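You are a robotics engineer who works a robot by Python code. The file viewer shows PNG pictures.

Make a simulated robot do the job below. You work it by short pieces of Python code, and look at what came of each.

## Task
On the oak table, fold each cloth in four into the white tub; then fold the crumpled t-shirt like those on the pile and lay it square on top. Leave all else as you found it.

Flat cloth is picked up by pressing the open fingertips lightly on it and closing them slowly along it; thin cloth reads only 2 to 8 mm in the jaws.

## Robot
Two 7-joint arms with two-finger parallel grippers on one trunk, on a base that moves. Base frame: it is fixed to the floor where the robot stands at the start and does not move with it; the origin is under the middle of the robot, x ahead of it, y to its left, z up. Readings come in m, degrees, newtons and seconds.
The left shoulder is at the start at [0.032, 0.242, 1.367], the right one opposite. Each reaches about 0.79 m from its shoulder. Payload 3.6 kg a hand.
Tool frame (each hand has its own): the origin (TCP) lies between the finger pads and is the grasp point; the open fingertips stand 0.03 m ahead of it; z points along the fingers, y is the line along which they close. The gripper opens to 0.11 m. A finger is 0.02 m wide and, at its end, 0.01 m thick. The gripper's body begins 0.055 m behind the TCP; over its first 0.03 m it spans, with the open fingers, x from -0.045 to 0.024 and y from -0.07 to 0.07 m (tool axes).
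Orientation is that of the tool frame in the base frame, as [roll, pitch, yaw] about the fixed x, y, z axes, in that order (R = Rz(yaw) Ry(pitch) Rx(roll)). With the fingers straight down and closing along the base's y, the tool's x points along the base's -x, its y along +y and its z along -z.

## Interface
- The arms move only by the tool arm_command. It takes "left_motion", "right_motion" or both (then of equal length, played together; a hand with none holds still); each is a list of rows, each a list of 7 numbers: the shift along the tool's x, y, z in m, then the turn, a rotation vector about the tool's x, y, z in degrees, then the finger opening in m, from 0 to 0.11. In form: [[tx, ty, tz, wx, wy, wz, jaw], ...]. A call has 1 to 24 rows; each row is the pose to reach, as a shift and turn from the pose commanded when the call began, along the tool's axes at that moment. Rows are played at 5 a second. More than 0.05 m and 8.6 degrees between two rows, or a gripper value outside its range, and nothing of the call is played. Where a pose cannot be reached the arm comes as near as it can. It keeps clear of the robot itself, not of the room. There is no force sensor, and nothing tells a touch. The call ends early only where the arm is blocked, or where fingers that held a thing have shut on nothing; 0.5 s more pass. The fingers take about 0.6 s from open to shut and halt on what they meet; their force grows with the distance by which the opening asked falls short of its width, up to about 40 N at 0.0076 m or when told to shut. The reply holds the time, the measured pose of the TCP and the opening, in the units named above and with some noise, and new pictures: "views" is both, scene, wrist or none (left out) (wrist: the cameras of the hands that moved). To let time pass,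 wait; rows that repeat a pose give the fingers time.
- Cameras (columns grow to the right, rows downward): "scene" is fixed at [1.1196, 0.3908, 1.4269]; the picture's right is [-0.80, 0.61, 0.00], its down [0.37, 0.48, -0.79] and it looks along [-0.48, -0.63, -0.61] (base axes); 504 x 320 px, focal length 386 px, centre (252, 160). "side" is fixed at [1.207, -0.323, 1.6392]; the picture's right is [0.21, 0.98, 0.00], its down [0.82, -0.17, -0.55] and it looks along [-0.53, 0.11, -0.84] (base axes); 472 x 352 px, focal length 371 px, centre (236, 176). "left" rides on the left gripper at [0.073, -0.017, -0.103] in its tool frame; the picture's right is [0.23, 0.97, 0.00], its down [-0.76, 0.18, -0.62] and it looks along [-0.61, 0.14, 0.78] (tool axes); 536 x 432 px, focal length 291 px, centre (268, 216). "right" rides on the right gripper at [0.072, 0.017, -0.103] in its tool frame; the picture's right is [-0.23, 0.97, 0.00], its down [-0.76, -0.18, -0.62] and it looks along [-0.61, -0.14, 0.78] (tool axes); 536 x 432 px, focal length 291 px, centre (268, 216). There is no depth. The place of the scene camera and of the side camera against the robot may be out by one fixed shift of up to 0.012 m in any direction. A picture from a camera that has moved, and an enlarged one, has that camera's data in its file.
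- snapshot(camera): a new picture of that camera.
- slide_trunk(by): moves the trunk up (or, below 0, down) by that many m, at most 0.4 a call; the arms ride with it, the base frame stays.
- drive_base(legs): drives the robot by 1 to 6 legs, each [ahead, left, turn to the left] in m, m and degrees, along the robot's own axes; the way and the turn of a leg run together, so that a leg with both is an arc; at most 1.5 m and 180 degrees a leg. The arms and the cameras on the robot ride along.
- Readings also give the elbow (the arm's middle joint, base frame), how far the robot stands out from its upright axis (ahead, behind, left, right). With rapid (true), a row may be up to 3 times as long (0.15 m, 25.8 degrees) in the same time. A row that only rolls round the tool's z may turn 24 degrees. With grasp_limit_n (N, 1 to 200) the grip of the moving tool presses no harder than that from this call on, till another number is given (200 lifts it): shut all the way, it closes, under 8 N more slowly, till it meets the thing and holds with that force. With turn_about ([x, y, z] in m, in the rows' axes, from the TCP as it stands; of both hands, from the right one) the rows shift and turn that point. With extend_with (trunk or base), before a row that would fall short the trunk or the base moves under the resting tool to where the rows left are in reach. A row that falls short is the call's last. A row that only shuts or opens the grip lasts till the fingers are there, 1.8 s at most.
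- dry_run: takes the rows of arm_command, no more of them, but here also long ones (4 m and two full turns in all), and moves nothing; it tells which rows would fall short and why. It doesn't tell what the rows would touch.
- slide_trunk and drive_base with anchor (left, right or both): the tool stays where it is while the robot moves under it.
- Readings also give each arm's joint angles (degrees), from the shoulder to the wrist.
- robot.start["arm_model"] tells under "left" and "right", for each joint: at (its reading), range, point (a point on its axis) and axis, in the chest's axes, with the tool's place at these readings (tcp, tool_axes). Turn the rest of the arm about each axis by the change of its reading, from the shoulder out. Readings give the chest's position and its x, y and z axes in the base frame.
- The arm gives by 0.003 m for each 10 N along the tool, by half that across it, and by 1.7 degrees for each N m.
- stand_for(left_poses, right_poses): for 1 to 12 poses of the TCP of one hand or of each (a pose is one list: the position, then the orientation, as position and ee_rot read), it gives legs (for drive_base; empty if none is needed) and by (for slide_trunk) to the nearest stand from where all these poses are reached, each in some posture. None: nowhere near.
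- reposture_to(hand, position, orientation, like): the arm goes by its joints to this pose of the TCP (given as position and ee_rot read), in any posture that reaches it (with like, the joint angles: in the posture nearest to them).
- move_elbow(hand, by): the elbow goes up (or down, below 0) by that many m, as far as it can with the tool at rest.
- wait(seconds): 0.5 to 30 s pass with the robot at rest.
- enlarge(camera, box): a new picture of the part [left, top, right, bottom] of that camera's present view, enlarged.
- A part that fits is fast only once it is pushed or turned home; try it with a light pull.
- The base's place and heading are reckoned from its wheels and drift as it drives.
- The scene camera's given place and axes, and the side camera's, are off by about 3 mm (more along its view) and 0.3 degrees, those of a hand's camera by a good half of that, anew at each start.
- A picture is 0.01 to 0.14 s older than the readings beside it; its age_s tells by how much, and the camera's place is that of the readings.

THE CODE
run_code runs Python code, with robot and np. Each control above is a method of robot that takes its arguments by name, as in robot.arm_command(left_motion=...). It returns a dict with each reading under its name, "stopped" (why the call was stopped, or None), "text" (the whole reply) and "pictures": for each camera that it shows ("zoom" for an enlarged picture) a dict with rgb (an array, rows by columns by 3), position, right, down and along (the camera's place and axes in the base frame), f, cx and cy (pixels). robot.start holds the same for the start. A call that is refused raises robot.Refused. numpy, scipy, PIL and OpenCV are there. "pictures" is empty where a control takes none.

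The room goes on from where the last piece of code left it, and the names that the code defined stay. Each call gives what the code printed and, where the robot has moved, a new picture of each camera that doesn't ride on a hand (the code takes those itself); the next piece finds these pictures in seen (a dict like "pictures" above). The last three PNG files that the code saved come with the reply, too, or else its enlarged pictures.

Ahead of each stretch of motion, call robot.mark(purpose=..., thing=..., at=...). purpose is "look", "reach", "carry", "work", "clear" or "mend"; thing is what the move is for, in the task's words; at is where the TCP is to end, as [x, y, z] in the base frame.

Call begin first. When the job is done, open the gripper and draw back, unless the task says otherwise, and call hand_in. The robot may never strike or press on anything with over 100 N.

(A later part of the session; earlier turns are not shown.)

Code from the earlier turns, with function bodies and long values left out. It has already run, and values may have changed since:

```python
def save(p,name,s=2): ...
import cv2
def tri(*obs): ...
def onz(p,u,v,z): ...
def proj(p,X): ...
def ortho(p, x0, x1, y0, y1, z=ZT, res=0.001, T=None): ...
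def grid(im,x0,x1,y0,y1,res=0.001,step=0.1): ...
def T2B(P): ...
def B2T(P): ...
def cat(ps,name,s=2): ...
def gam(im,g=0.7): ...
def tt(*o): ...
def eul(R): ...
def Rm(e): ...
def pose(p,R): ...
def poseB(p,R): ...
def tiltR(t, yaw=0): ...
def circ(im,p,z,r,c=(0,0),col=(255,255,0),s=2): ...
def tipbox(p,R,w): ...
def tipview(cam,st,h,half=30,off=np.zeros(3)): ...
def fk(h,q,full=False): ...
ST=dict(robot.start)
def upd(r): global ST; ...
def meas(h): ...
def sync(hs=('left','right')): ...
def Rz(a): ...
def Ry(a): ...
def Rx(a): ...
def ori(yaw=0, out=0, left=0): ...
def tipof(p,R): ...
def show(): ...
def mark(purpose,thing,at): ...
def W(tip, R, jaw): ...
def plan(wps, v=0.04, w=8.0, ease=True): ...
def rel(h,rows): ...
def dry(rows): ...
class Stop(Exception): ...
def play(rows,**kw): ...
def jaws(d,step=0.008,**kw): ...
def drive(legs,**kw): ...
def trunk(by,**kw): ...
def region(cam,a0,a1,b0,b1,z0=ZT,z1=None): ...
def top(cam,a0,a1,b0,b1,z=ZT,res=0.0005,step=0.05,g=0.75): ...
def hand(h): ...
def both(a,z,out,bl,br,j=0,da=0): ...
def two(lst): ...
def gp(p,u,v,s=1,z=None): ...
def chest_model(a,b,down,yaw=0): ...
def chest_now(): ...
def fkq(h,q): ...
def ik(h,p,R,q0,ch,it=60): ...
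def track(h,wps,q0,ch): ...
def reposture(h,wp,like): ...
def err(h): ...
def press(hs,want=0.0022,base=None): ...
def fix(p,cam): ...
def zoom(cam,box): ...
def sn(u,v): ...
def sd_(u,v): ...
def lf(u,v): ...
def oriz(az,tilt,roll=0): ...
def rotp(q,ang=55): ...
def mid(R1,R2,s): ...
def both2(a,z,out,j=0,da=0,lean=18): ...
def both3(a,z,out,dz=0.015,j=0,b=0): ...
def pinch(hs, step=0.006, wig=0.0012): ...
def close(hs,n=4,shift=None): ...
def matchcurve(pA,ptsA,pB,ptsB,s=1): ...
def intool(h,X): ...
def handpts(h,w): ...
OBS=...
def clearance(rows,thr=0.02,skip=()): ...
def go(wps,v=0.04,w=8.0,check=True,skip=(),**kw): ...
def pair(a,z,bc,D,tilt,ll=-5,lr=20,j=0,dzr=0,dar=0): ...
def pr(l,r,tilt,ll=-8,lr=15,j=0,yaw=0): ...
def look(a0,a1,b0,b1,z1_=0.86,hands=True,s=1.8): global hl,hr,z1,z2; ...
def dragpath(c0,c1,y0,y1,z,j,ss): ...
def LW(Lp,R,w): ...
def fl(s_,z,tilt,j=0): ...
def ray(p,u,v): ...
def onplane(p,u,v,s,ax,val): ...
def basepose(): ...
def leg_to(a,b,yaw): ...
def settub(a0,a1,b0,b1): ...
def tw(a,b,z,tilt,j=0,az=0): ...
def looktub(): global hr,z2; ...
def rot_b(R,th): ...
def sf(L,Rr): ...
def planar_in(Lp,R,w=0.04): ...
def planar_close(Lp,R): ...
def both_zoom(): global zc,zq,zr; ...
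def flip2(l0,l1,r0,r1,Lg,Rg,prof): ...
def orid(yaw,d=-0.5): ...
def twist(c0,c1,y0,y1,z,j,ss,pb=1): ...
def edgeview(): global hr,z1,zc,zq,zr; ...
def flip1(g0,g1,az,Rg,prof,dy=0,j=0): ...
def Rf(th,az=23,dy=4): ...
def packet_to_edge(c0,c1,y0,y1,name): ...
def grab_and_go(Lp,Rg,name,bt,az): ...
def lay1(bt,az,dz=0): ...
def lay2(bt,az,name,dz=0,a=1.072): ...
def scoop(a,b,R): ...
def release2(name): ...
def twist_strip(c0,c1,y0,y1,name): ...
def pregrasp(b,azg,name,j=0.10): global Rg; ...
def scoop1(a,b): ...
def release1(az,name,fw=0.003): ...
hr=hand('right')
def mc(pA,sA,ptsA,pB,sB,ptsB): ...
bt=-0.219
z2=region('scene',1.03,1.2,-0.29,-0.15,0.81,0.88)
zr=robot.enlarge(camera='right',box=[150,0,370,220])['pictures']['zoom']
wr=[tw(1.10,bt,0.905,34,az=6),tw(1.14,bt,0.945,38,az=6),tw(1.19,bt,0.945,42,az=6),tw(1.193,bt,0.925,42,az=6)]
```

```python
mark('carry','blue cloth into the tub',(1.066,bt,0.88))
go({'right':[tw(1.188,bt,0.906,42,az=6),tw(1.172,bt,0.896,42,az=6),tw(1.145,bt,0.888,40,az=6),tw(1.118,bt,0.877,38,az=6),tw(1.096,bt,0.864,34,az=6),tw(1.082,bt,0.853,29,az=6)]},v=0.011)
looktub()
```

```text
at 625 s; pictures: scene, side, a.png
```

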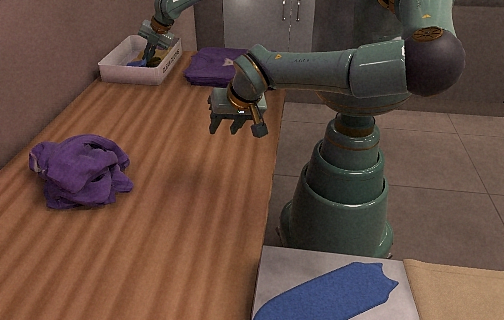

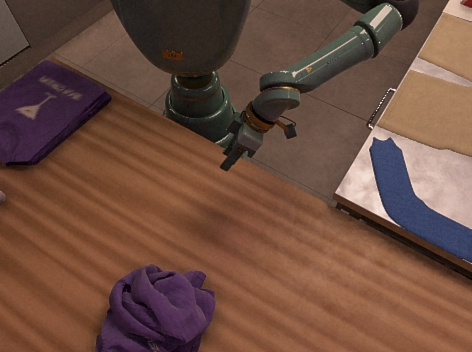

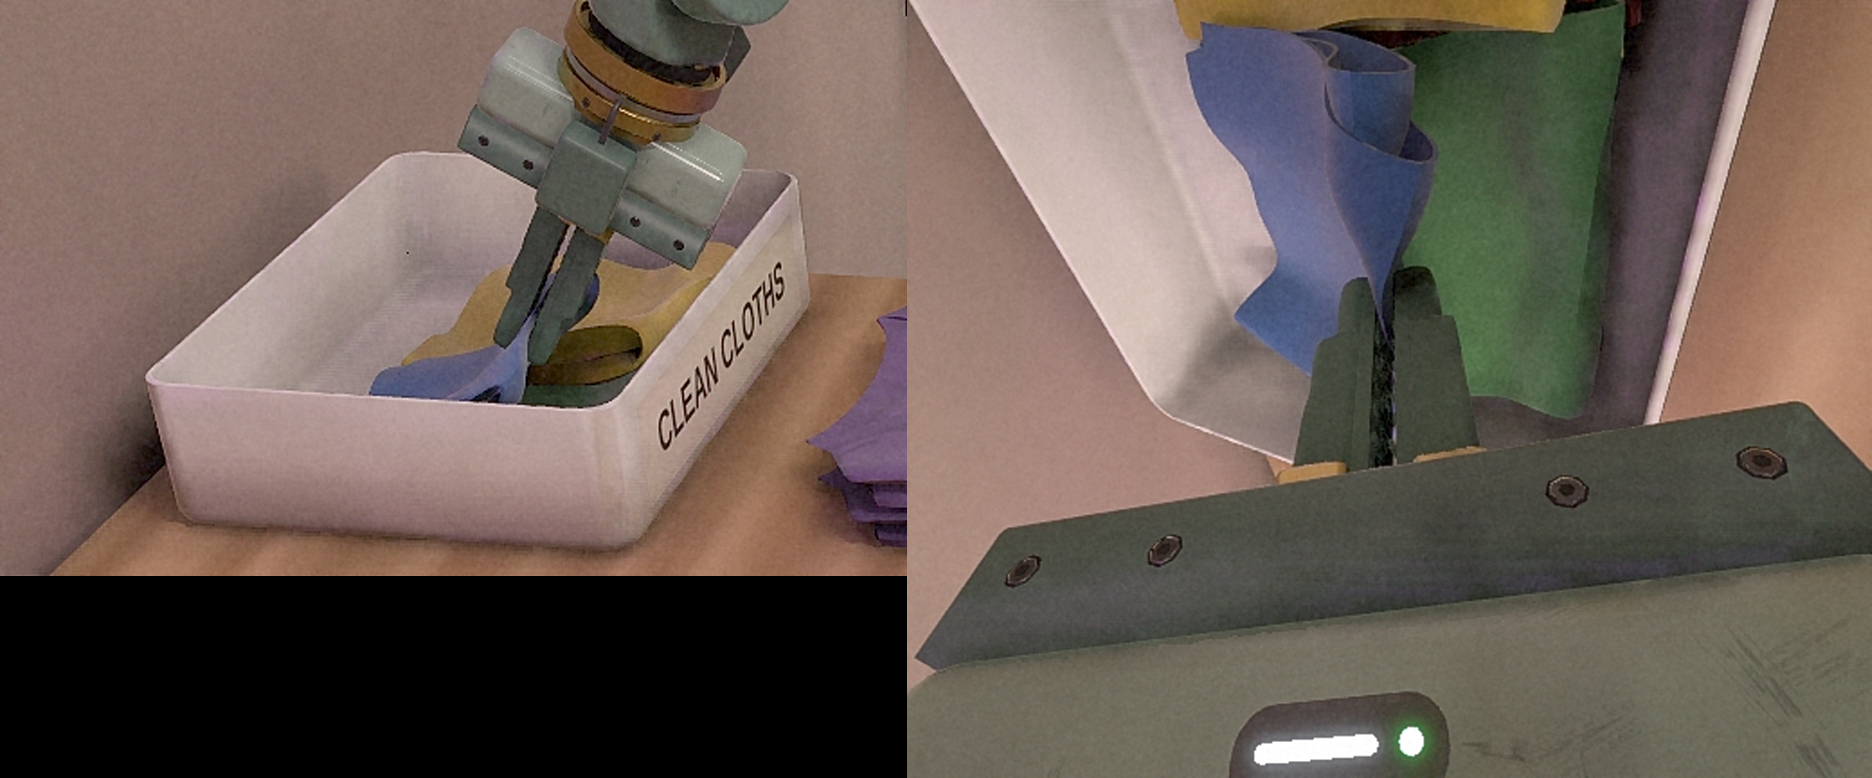

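```python
lay2(bt,6,'blue cloth',0.010,a=1.070)
looktub()
z2=region('scene',1.02,1.21,-0.43,-0.15,0.8,0.87);zr=robot.enlarge(camera='right',box=[100,0,420,260])['pictures']['zoom']
cat([gam(z2['rgb'],0.6),gam(zr['rgb'],0.6)],'b.png',1.8)
cat([top(hr,1.0,1.24,-0.36,-0.12,z=0.822)],'c.png',1.5)
```

```text
at 627 s; pictures: scene, side, a.png, b.png, c.png
```

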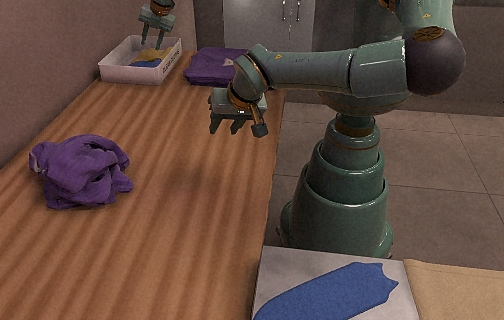

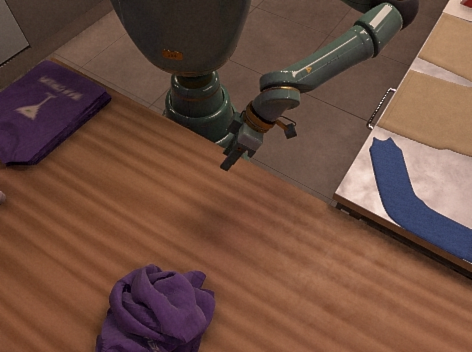

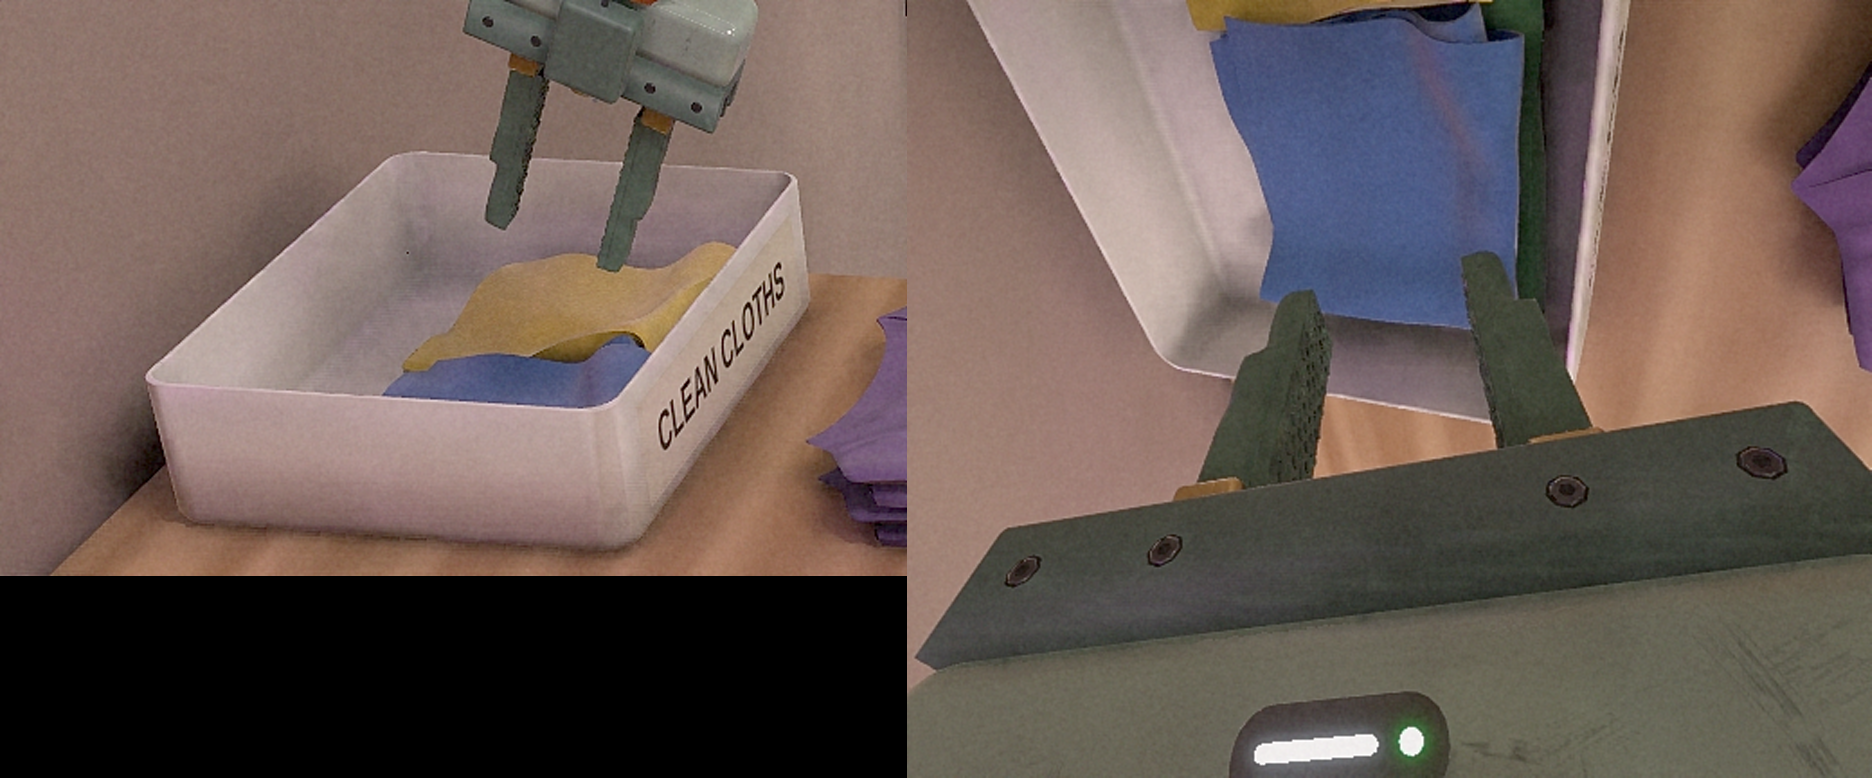

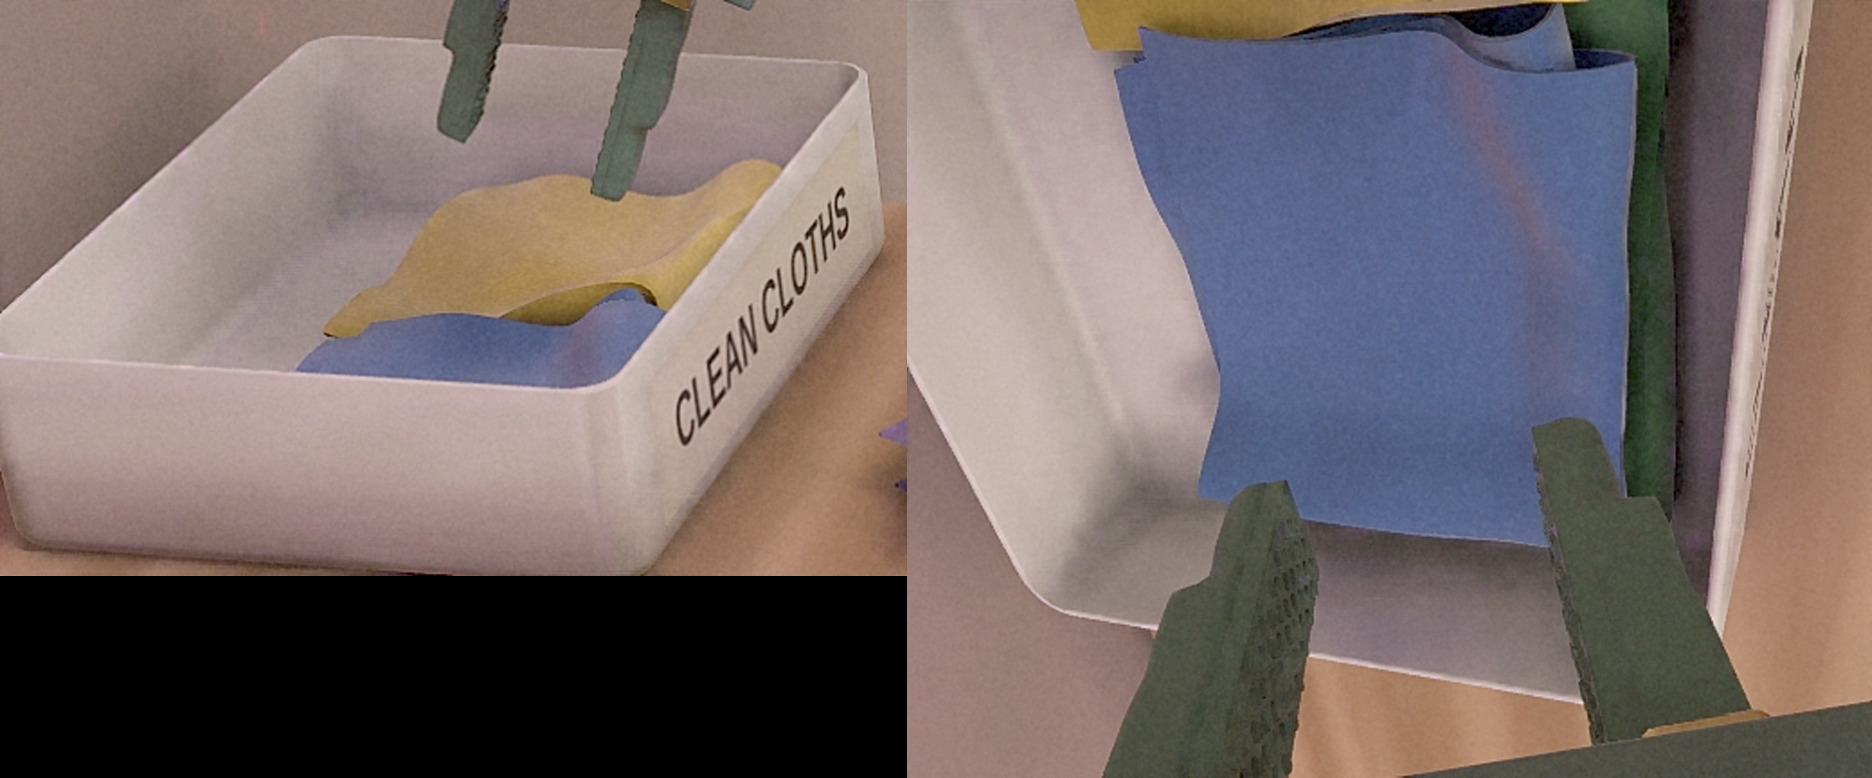

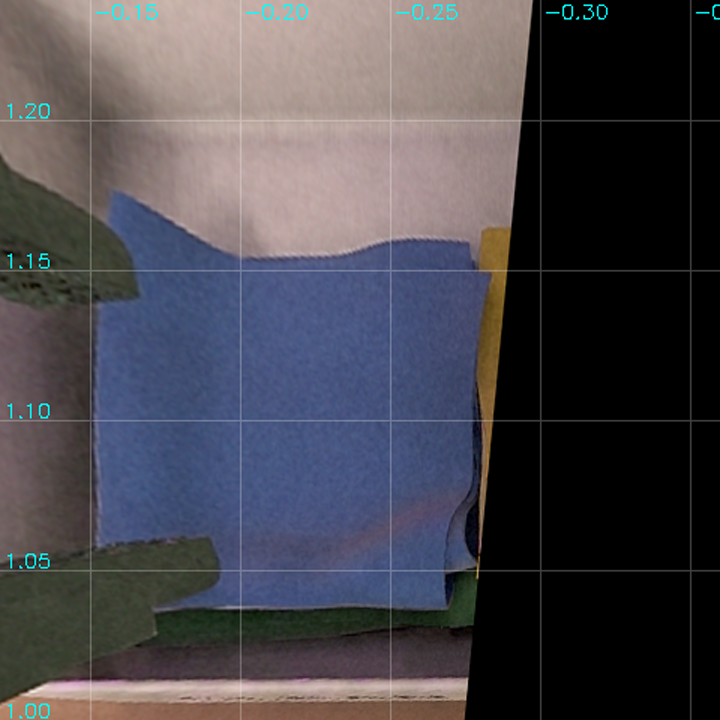

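```python
z1=region('side',0.86,1.2,0.22,0.52,0.8,0.9);z2=region('scene',0.86,1.2,0.22,0.52,0.8,0.9)
cat([gam(z1['rgb'],0.55),gam(z2['rgb'],0.6)],'a.png',2.0)
z3=region('side',0.57,0.97,-0.46,-0.13,0.8,0.84);z4=region('scene',0.57,0.97,-0.46,-0.13,0.8,0.84)
cat([gam(z3['rgb'],0.55),gam(z4['rgb'],0.6)],'b.png',2.0)
cat([top('side',0.55,1.0,-0.47,-0.1,z=0.832,g=0.55)],'c.png',1.2)
```

```text
at 627 s; pictures: a.png, b.png, c.png
```

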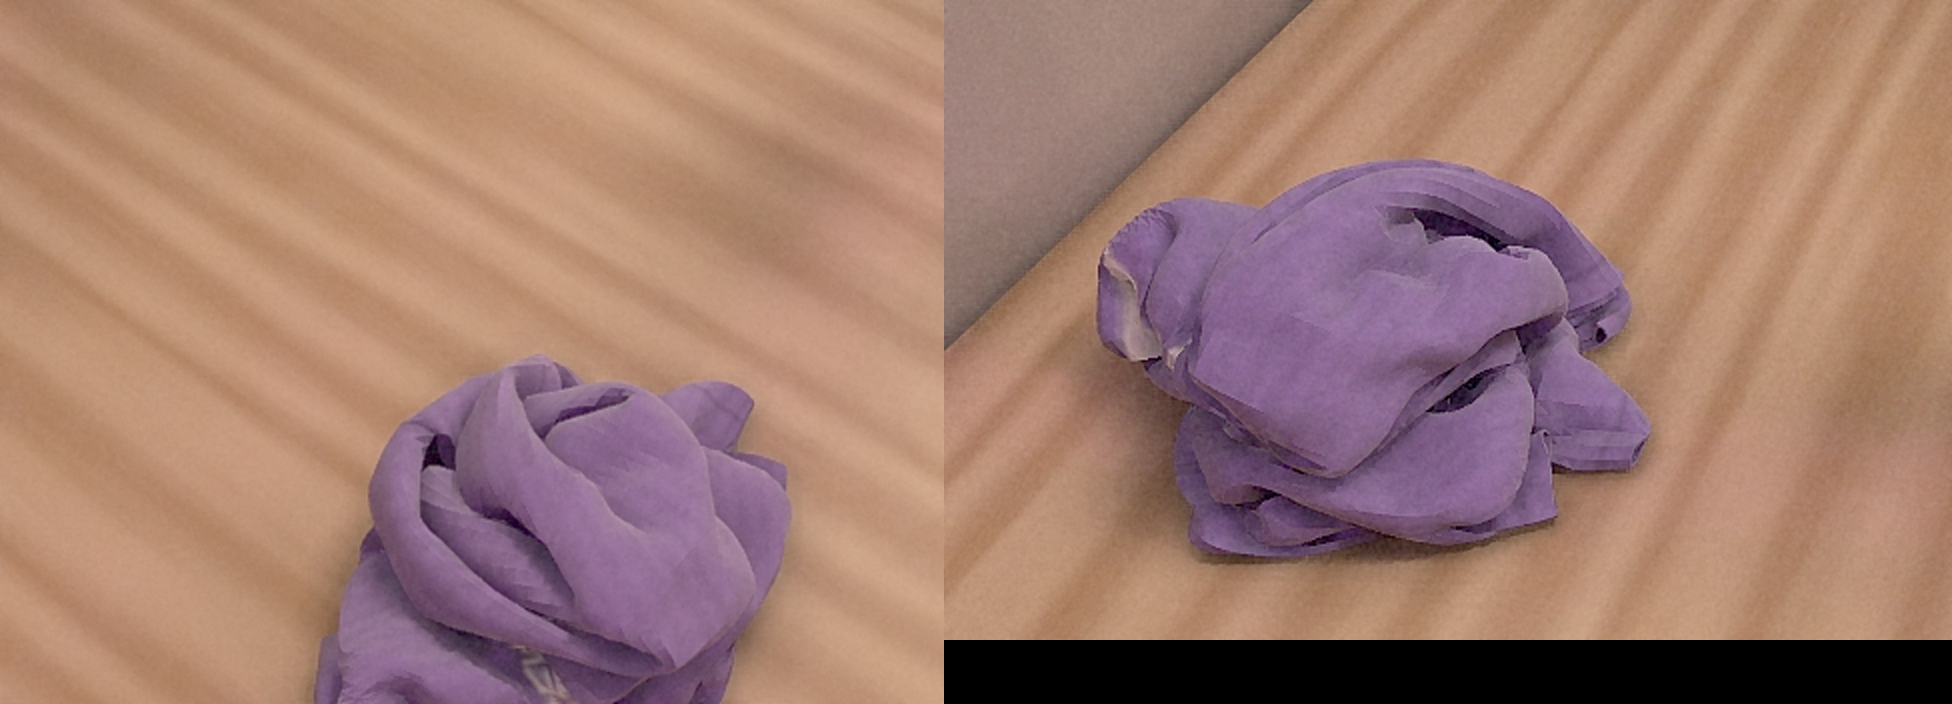

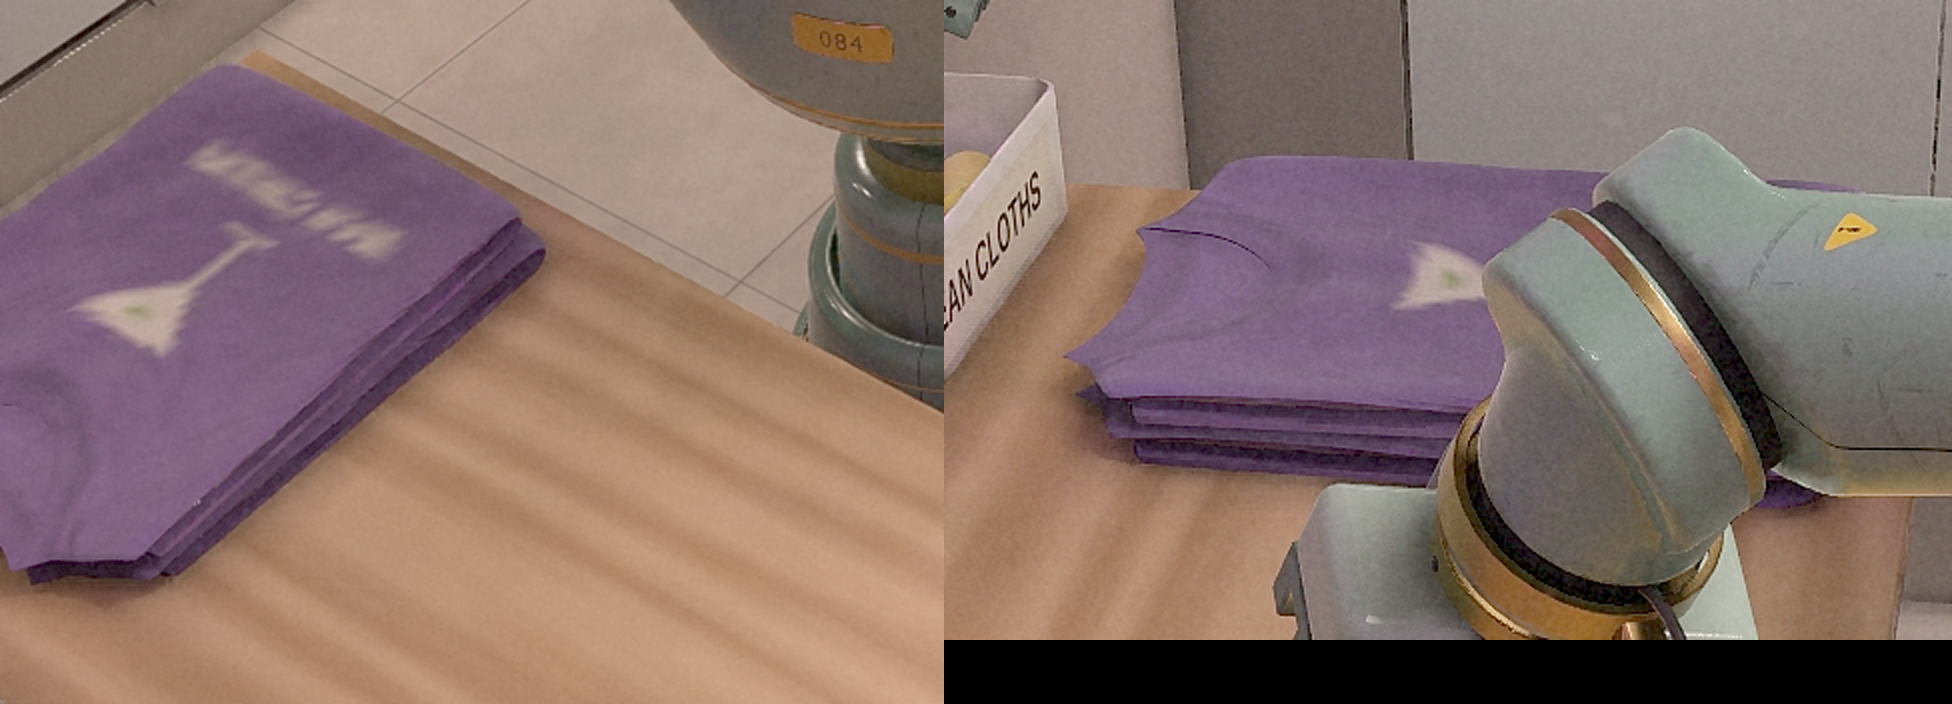

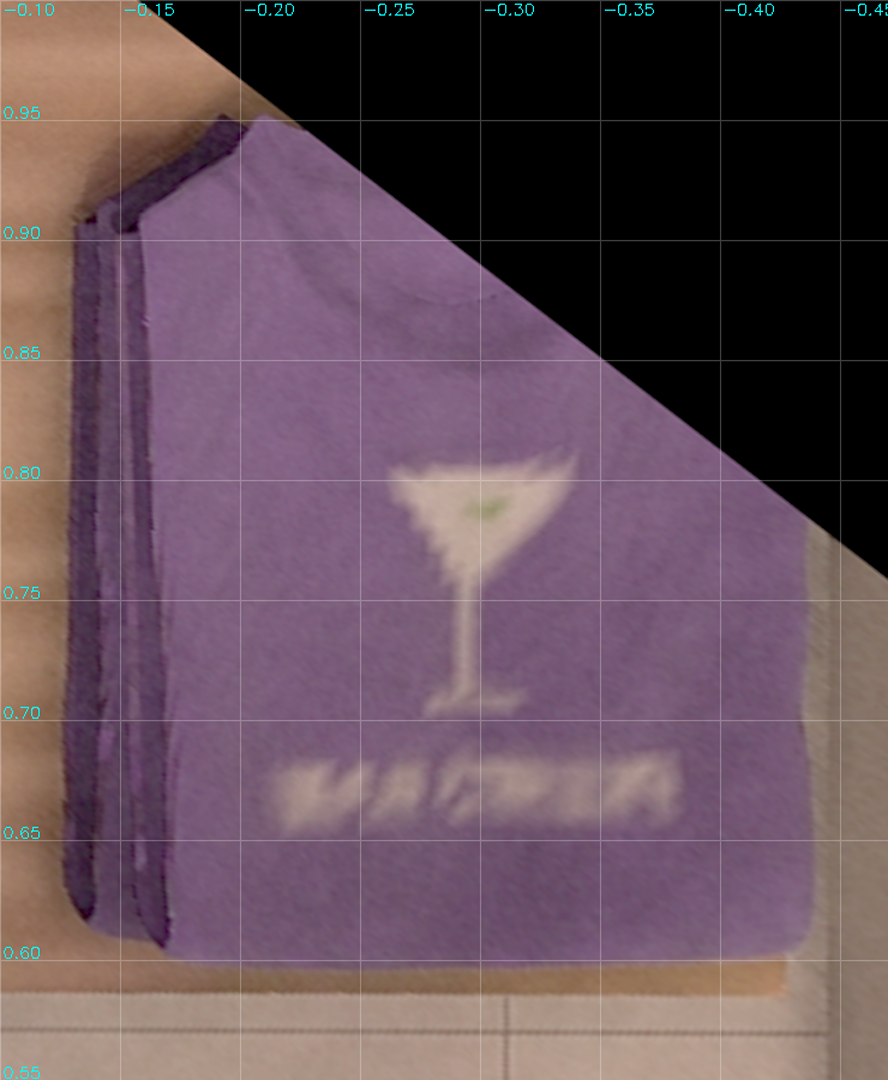

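```python
def enh(im,g=0.6,cl=2.0):
    im=gam(im,g);lab=cv2.cvtColor(np.ascontiguousarray(im),cv2.COLOR_RGB2LAB)
    lab[...,0]=cv2.createCLAHE(clipLimit=cl,tileGridSize=(3,3)).apply(lab[...,0]);return cv2.cvtColor(lab,cv2.COLOR_LAB2RGB)
def avgzoom(cam,box,n=4):
    ps=[zoom(cam,box) for _ in range(n)];p=dict(ps[0]);p['rgb']=np.mean([q['rgb'].astype(float) for q in ps],0).astype(np.uint8);return p
za=avgzoom('scene',[22,128,106,181]);zb=avgzoom('scene',[60,160,144,213])
cat([enh(za['rgb']),enh(zb['rgb'])],'a.png',1.9)
zc_=avgzoom('side',[140,258,220,318]);zd=avgzoom('side',[95,285,185,352])
cat([enh(zc_['rgb']),enh(zd['rgb'])],'b.png',2.0)
print(ST['time'])
```

```text
627.1
at 627 s; pictures: a.png, b.png
```

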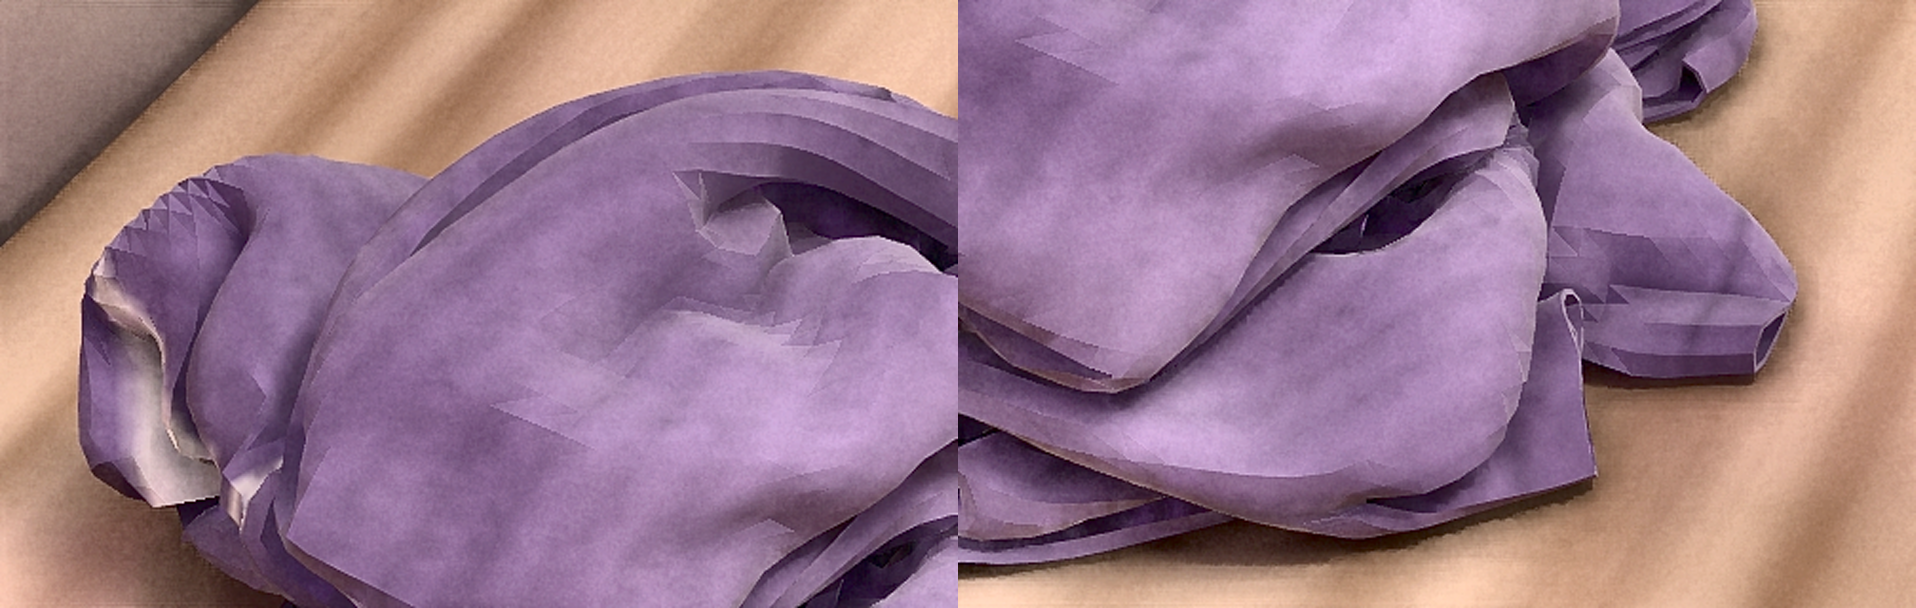

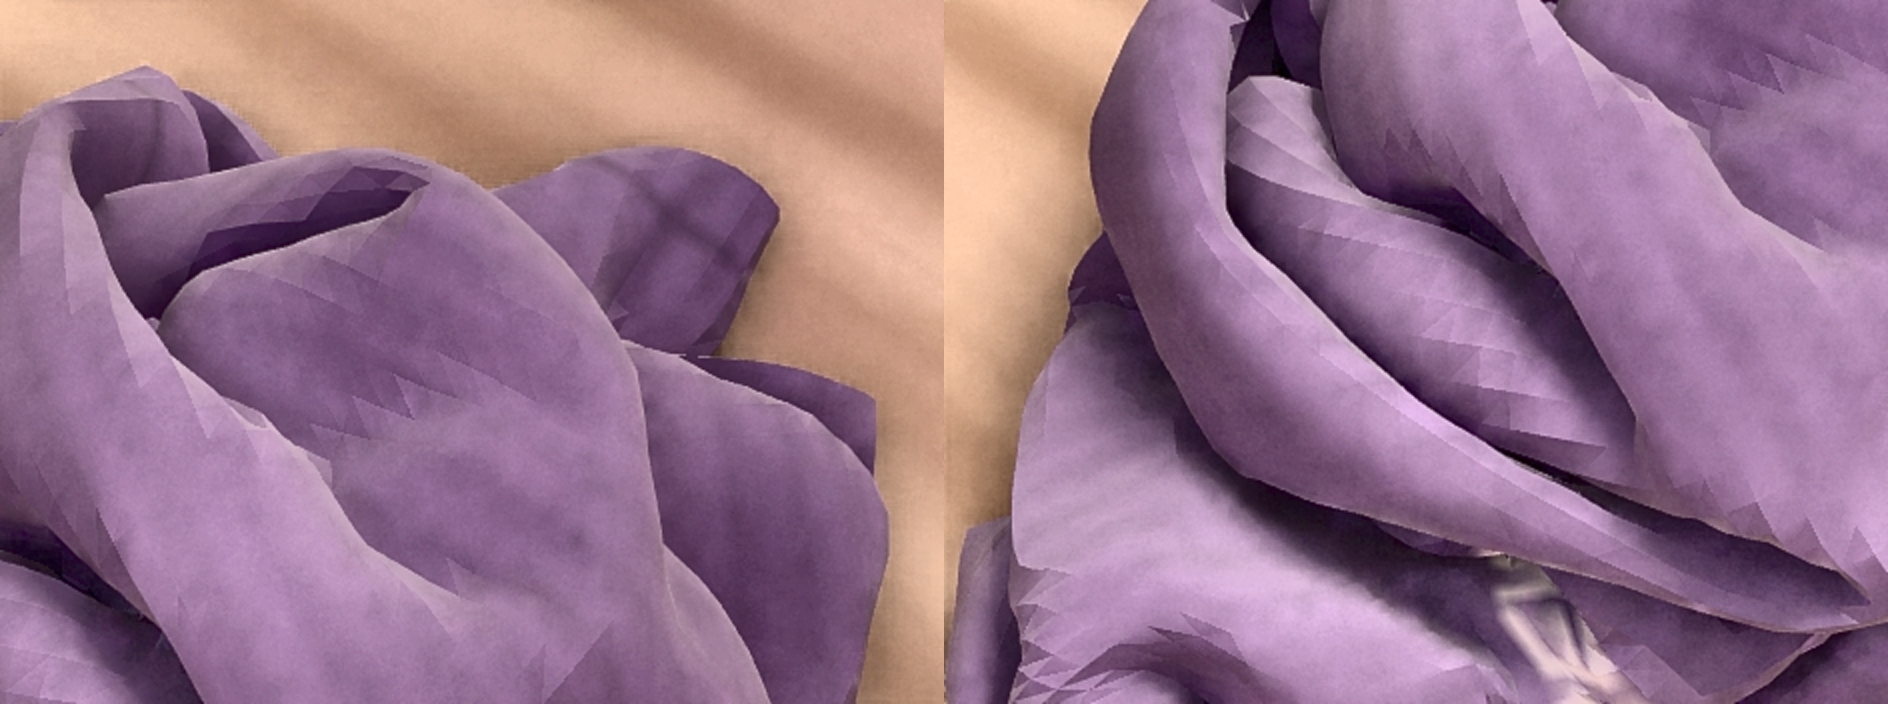

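```python
mark('clear','blue cloth',(0.84,-0.11,0.97))
go({'right':[W((1.0,-0.20,0.95),oriz(8,24,80),0.04),W((0.85,-0.10,0.95),oriz(25,20,40),0.04)]},v=0.04)
hr0=hand('right')
mark('reach','crumpled t-shirt',(0.74,0.43,0.97))
drive([leg_to(0.28,0.2,0)]);show()
hr=hand('right');hl=hand('left')
cat([gam(hr0['rgb'],0.6),gam(hr['rgb'],0.6),gam(hl['rgb'],0.7)],'b.png',1.2)
```

```text
left tip [0.7422 0.4307 0.9399] err mm [0. 0. 0.] z [ 0.26 -0.45 -0.85] w 0.0396 q [ 85.  68. -97. 115. 100. -52. -28.] elb [0.48 0.72 1.2 ]
right tip [ 0.745  -0.0279  0.9505] err mm [0. 0. 0.] z [ 0.34  0.02 -0.94] w 0.0403 q [ 78.  56. -84. 122.  86. -93.  51.] elb [ 0.52 -0.28  1.18]
base [0.2788 0.1992] -0.6000000000000014 chest [0.3177 0.2029 1.2387] pitch 6.0 trunk [-0.352, 0.411] t 631.4
at 631 s; pictures: scene, side, b.png
```

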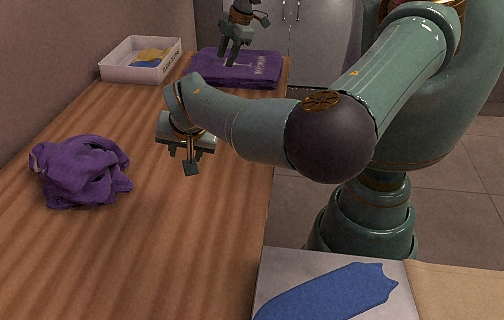

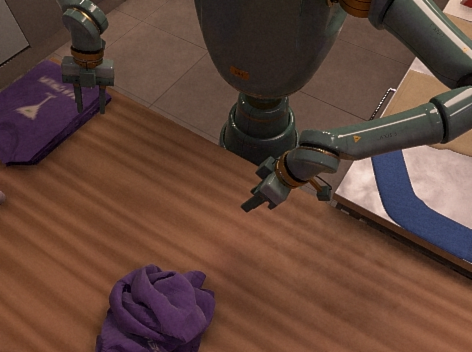

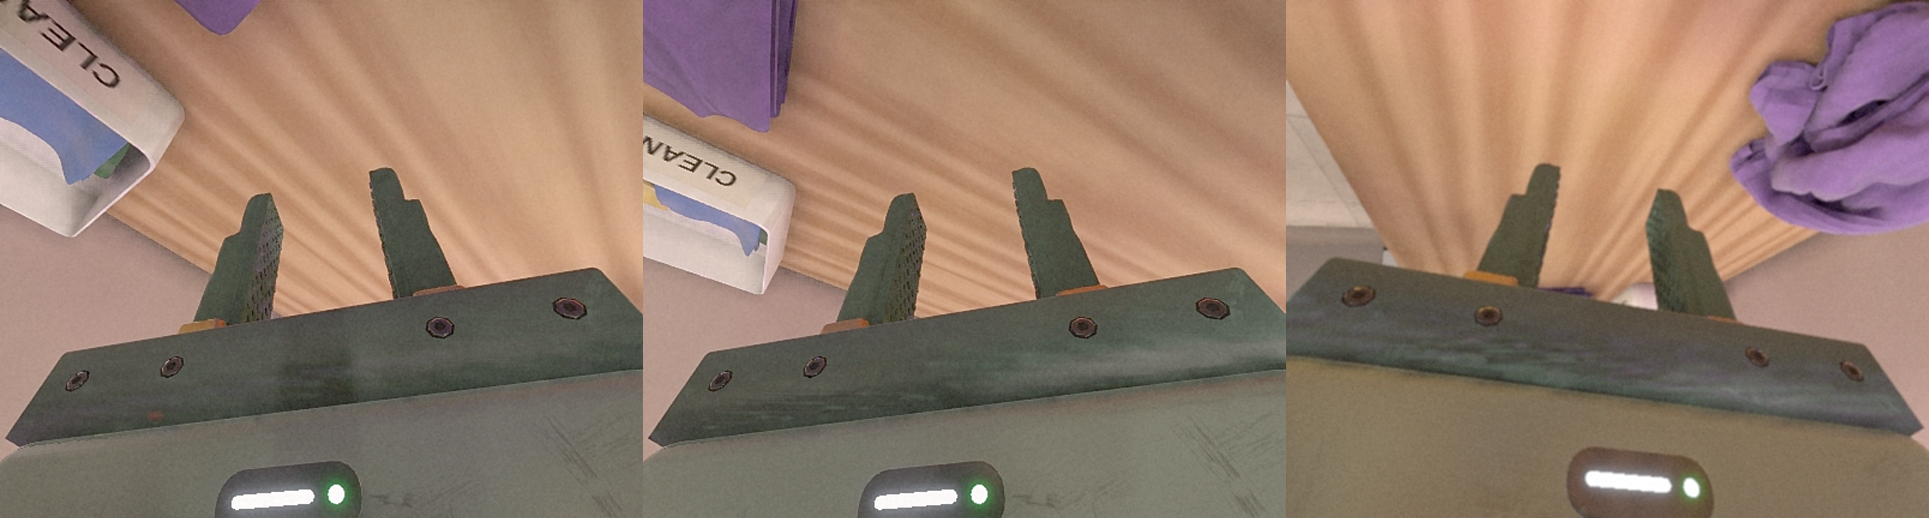

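```python
OBS.pop('shirt',None)
mark('reach','crumpled t-shirt: hemmed edges',(0.83,0.41,0.93))
go({'left':[W((0.83,0.41,0.90),oriz(-8,10,0),0.06)],'right':[W((0.83,0.20,0.90),oriz(25,10,0),0.06)]},v=0.04)
show()
hr=hand('right');hl=hand('left')
cat([enh(hl['rgb'][::-1,::-1],0.7,1.0),enh(hr['rgb'][::-1,::-1],0.6,1.0)],'b.png',1.8)
```

```text
left tip [0.8296 0.4085 0.9003] err mm [-0.3 -1.7  0.4] z [ 0.17 -0.02 -0.99] w 0.0607 q [  91.   38. -105.   89.  100.  -77.   69.] elb [0.6  0.61 1.21]
right tip [0.83   0.1991 0.9003] err mm [-0.1 -0.9  0.3] z [ 0.16  0.07 -0.98] w 0.0604 q [ 78.   8. -84.  70.  94. -94.  66.] elb [ 0.63 -0.06  1.14]
base [0.2787 0.1988] -0.6000000000000014 chest [0.3176 0.2019 1.2399] pitch 6.0 trunk [-0.352, 0.411] t 634.1
at 634 s; pictures: scene, side, b.png
```

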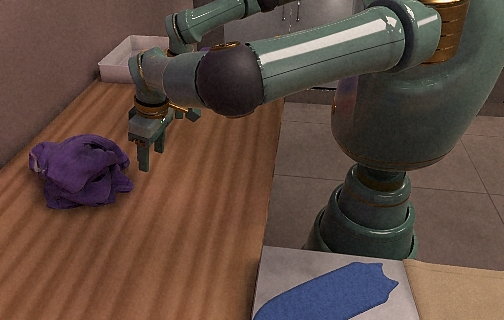

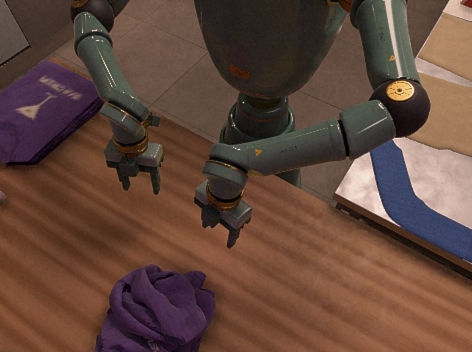

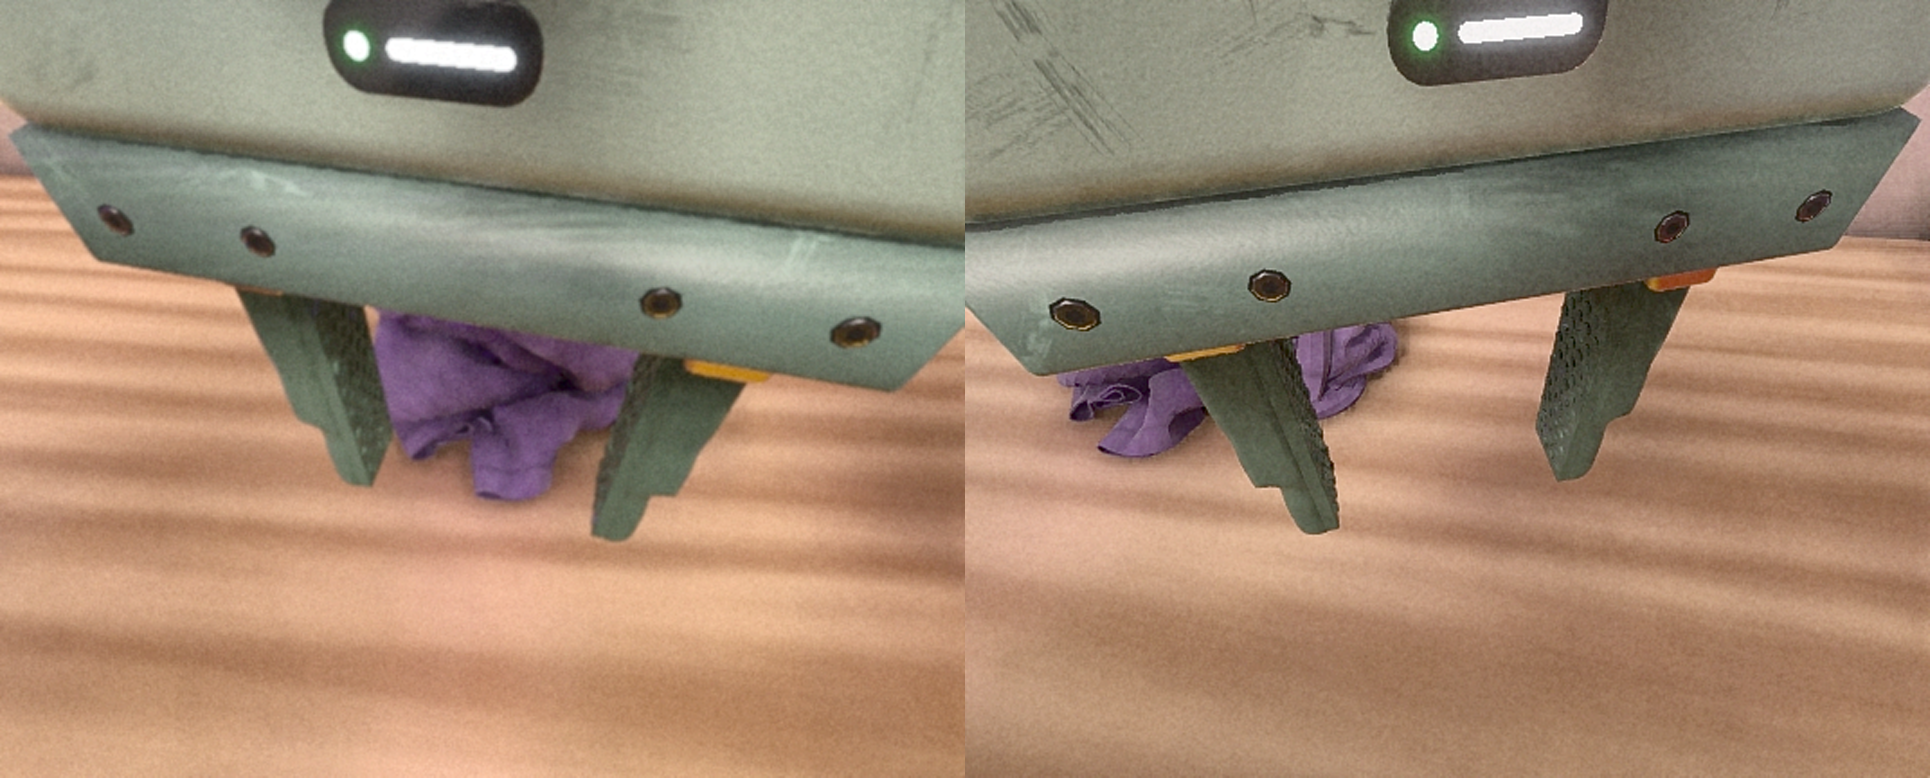

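```python
def flipp(p):
    q=dict(p);H,Wd=p['rgb'].shape[:2];q['rgb']=np.ascontiguousarray(p['rgb'][::-1,::-1]);q['right']=-np.array(p['right']);q['down']=-np.array(p['down']);q['cx']=Wd-p['cx'];q['cy']=H-p['cy'];return q
def hz(h,box,s=1,n=3):
    # box in the flipped picture (shown at scale s)
    l,t,r,b=[v/s for v in box];bx=[536-r,432-b,536-l,432-t];bx=[int(round(v)) for v in bx]
    ps=[robot.enlarge(camera=h,box=bx)['pictures']['zoom'] for _ in range(n)];p=dict(ps[0]);p['rgb']=np.mean([q['rgb'].astype(float) for q in ps],0).astype(np.uint8);return flipp(p)
zl=hz('left',[370,300,650,520],1.8);zr=hz('right',[1045-965,330,1245-965,480],1.8);zr2=hz('right',[1265-965,310,1425-965,440],1.8)
cat([enh(zl['rgb'],0.7,1.5),enh(zr['rgb'],0.6,1.5)],'a.png',1.8);cat([enh(zr2['rgb'],0.6,1.5)],'b.png',1.8)
```

```text
at 634 s; pictures: a.png, b.png
```

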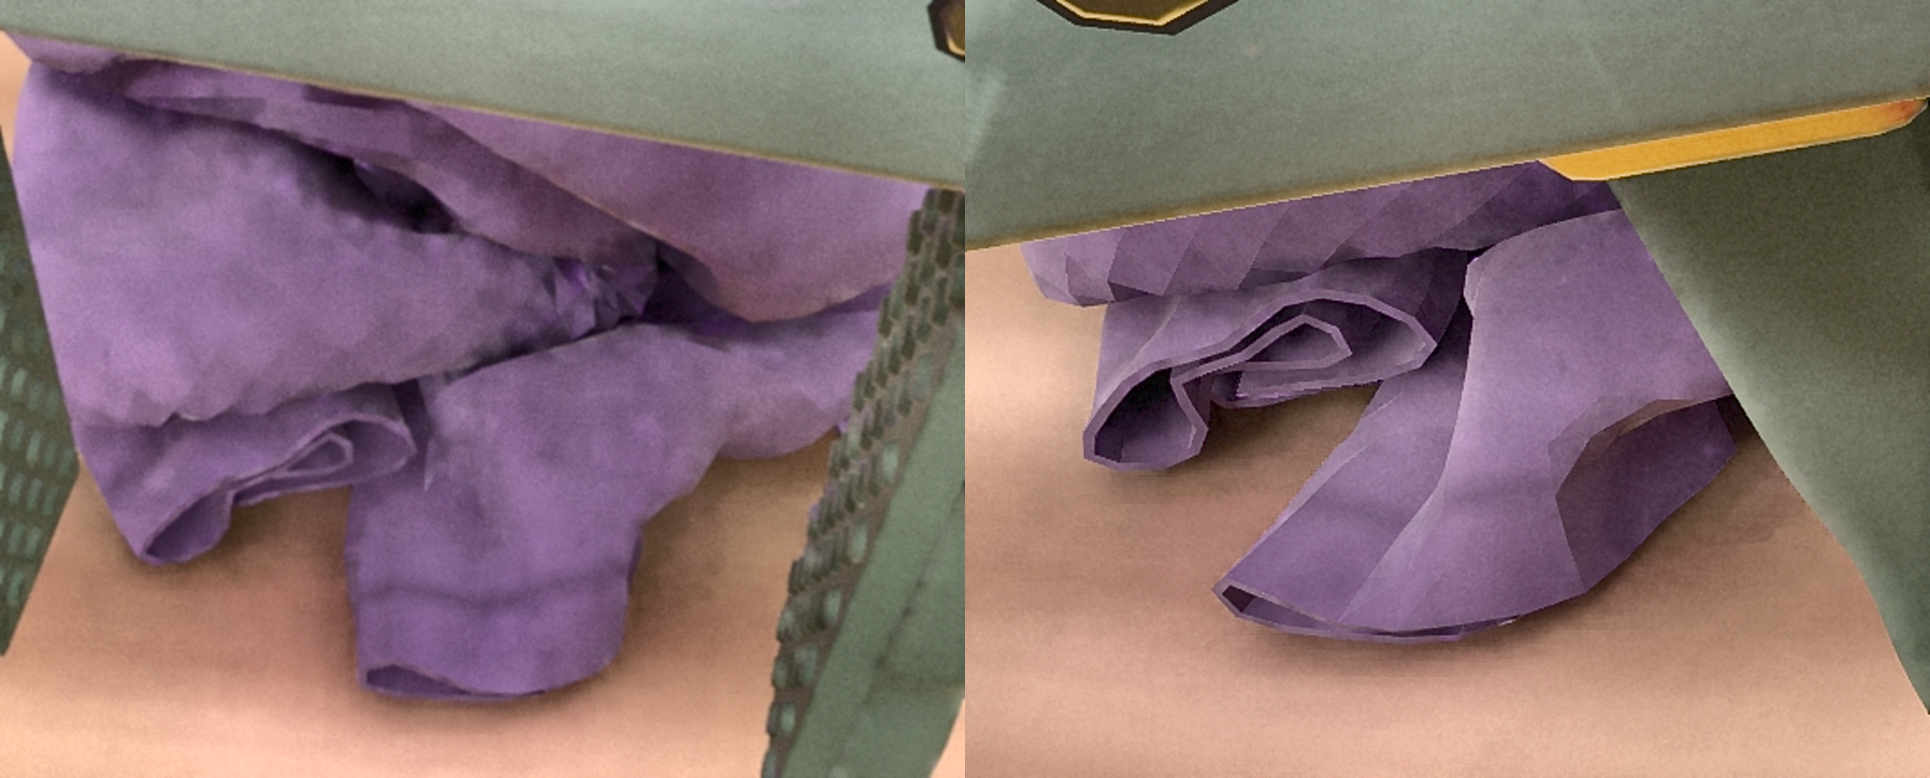

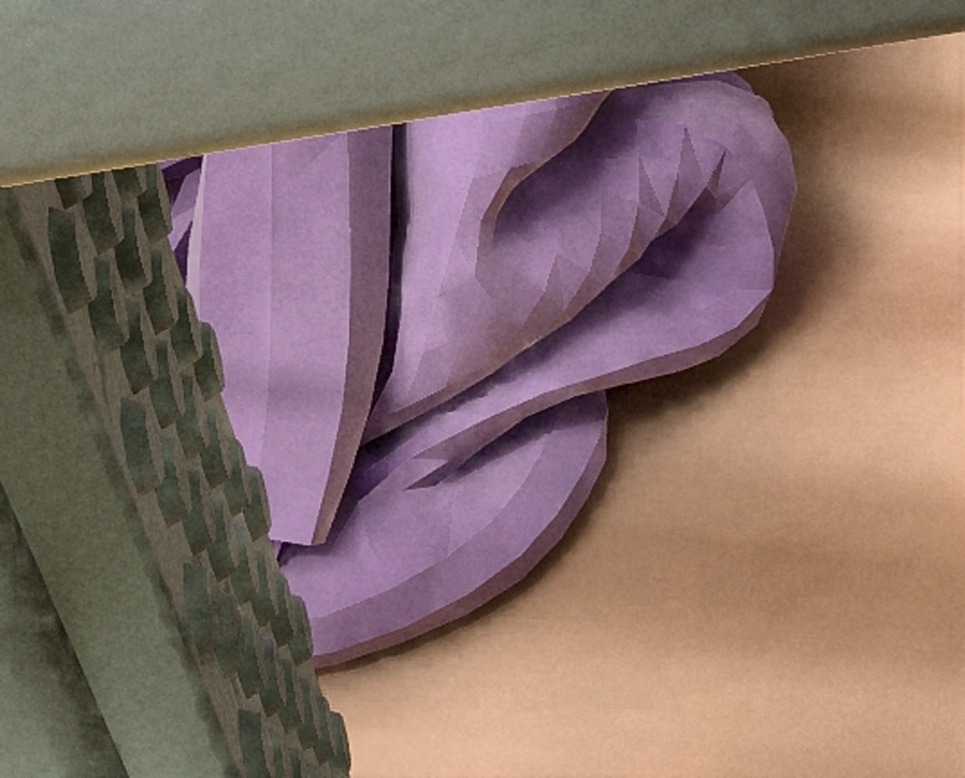

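```python
s=1.8
P=lambda p,u,v,o=0,s=1.8:(p,(u-o)/s,v/s)
print('tube corner',tt(P(zl,360,682),P(zr,1215,590,965)))
print('loop left',tt(P(zl,140,556),P(zr,1085,455,965)))
print('loop right',tt(P(zl,416,450),P(zr,1436,345,965)))
print('loop top',tt(P(zl,340,415),P(zr,1300,290,965)))
mc(zr,1.8,[(1400-965,642),(1510-965,625),(1585-965,585),(1680-965,500),(1735-965,440)],zl,1.8,[(360,690),(480,700),(560,690),(615,665),(640,530),(700,480),(720,455),(790,455),(840,430)])
print('tube top',tt(P(zl,425,395),P(zr,1470,262,965)))
print('hem strip',tt(P(zr2,325,545),(zc_,145/2,66/2)))
cat([top('side',0.84,1.14,0.2,0.52,z=0.815,g=0.55)],'c.png',1.5)
```

```text
tube corner (array([0.8871, 0.4147, 0.8093]), array([0.0012, 0.0012]))
loop left (array([0.9059, 0.4496, 0.8082]), array([0.0021, 0.0021]))
loop right (array([0.9256, 0.4101, 0.8155]), array([0.0022, 0.0022]))
loop top (array([0.9218, 0.4216, 0.8259]), array([0.002, 0.002]))
(435, 642) [451. 698.] (array([0.8944, 0.4016, 0.7961]), array([0.0022, 0.0022]))
(545, 625) [360. 690.] (array([0.9179, 0.4167, 0.767 ]), array([0.0004, 0.0004]))
(620, 585) [596. 674.] (array([0.9019, 0.3804, 0.799 ]), array([0., 0.]))
(715, 500) [628. 595.] (array([0.916 , 0.3757, 0.8006]), array([0.0001, 0.0001]))
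(770, 440) [637. 544.] (array([0.9263, 0.3742, 0.8012]), array([0., 0.]))
tube top (array([0.9345, 0.4096, 0.8203]), array([0.0011, 0.0011]))
hem strip (array([0.9408, 0.2988, 0.8151]), array([0.0039, 0.0039]))
at 634 s; pictures: c.png
```

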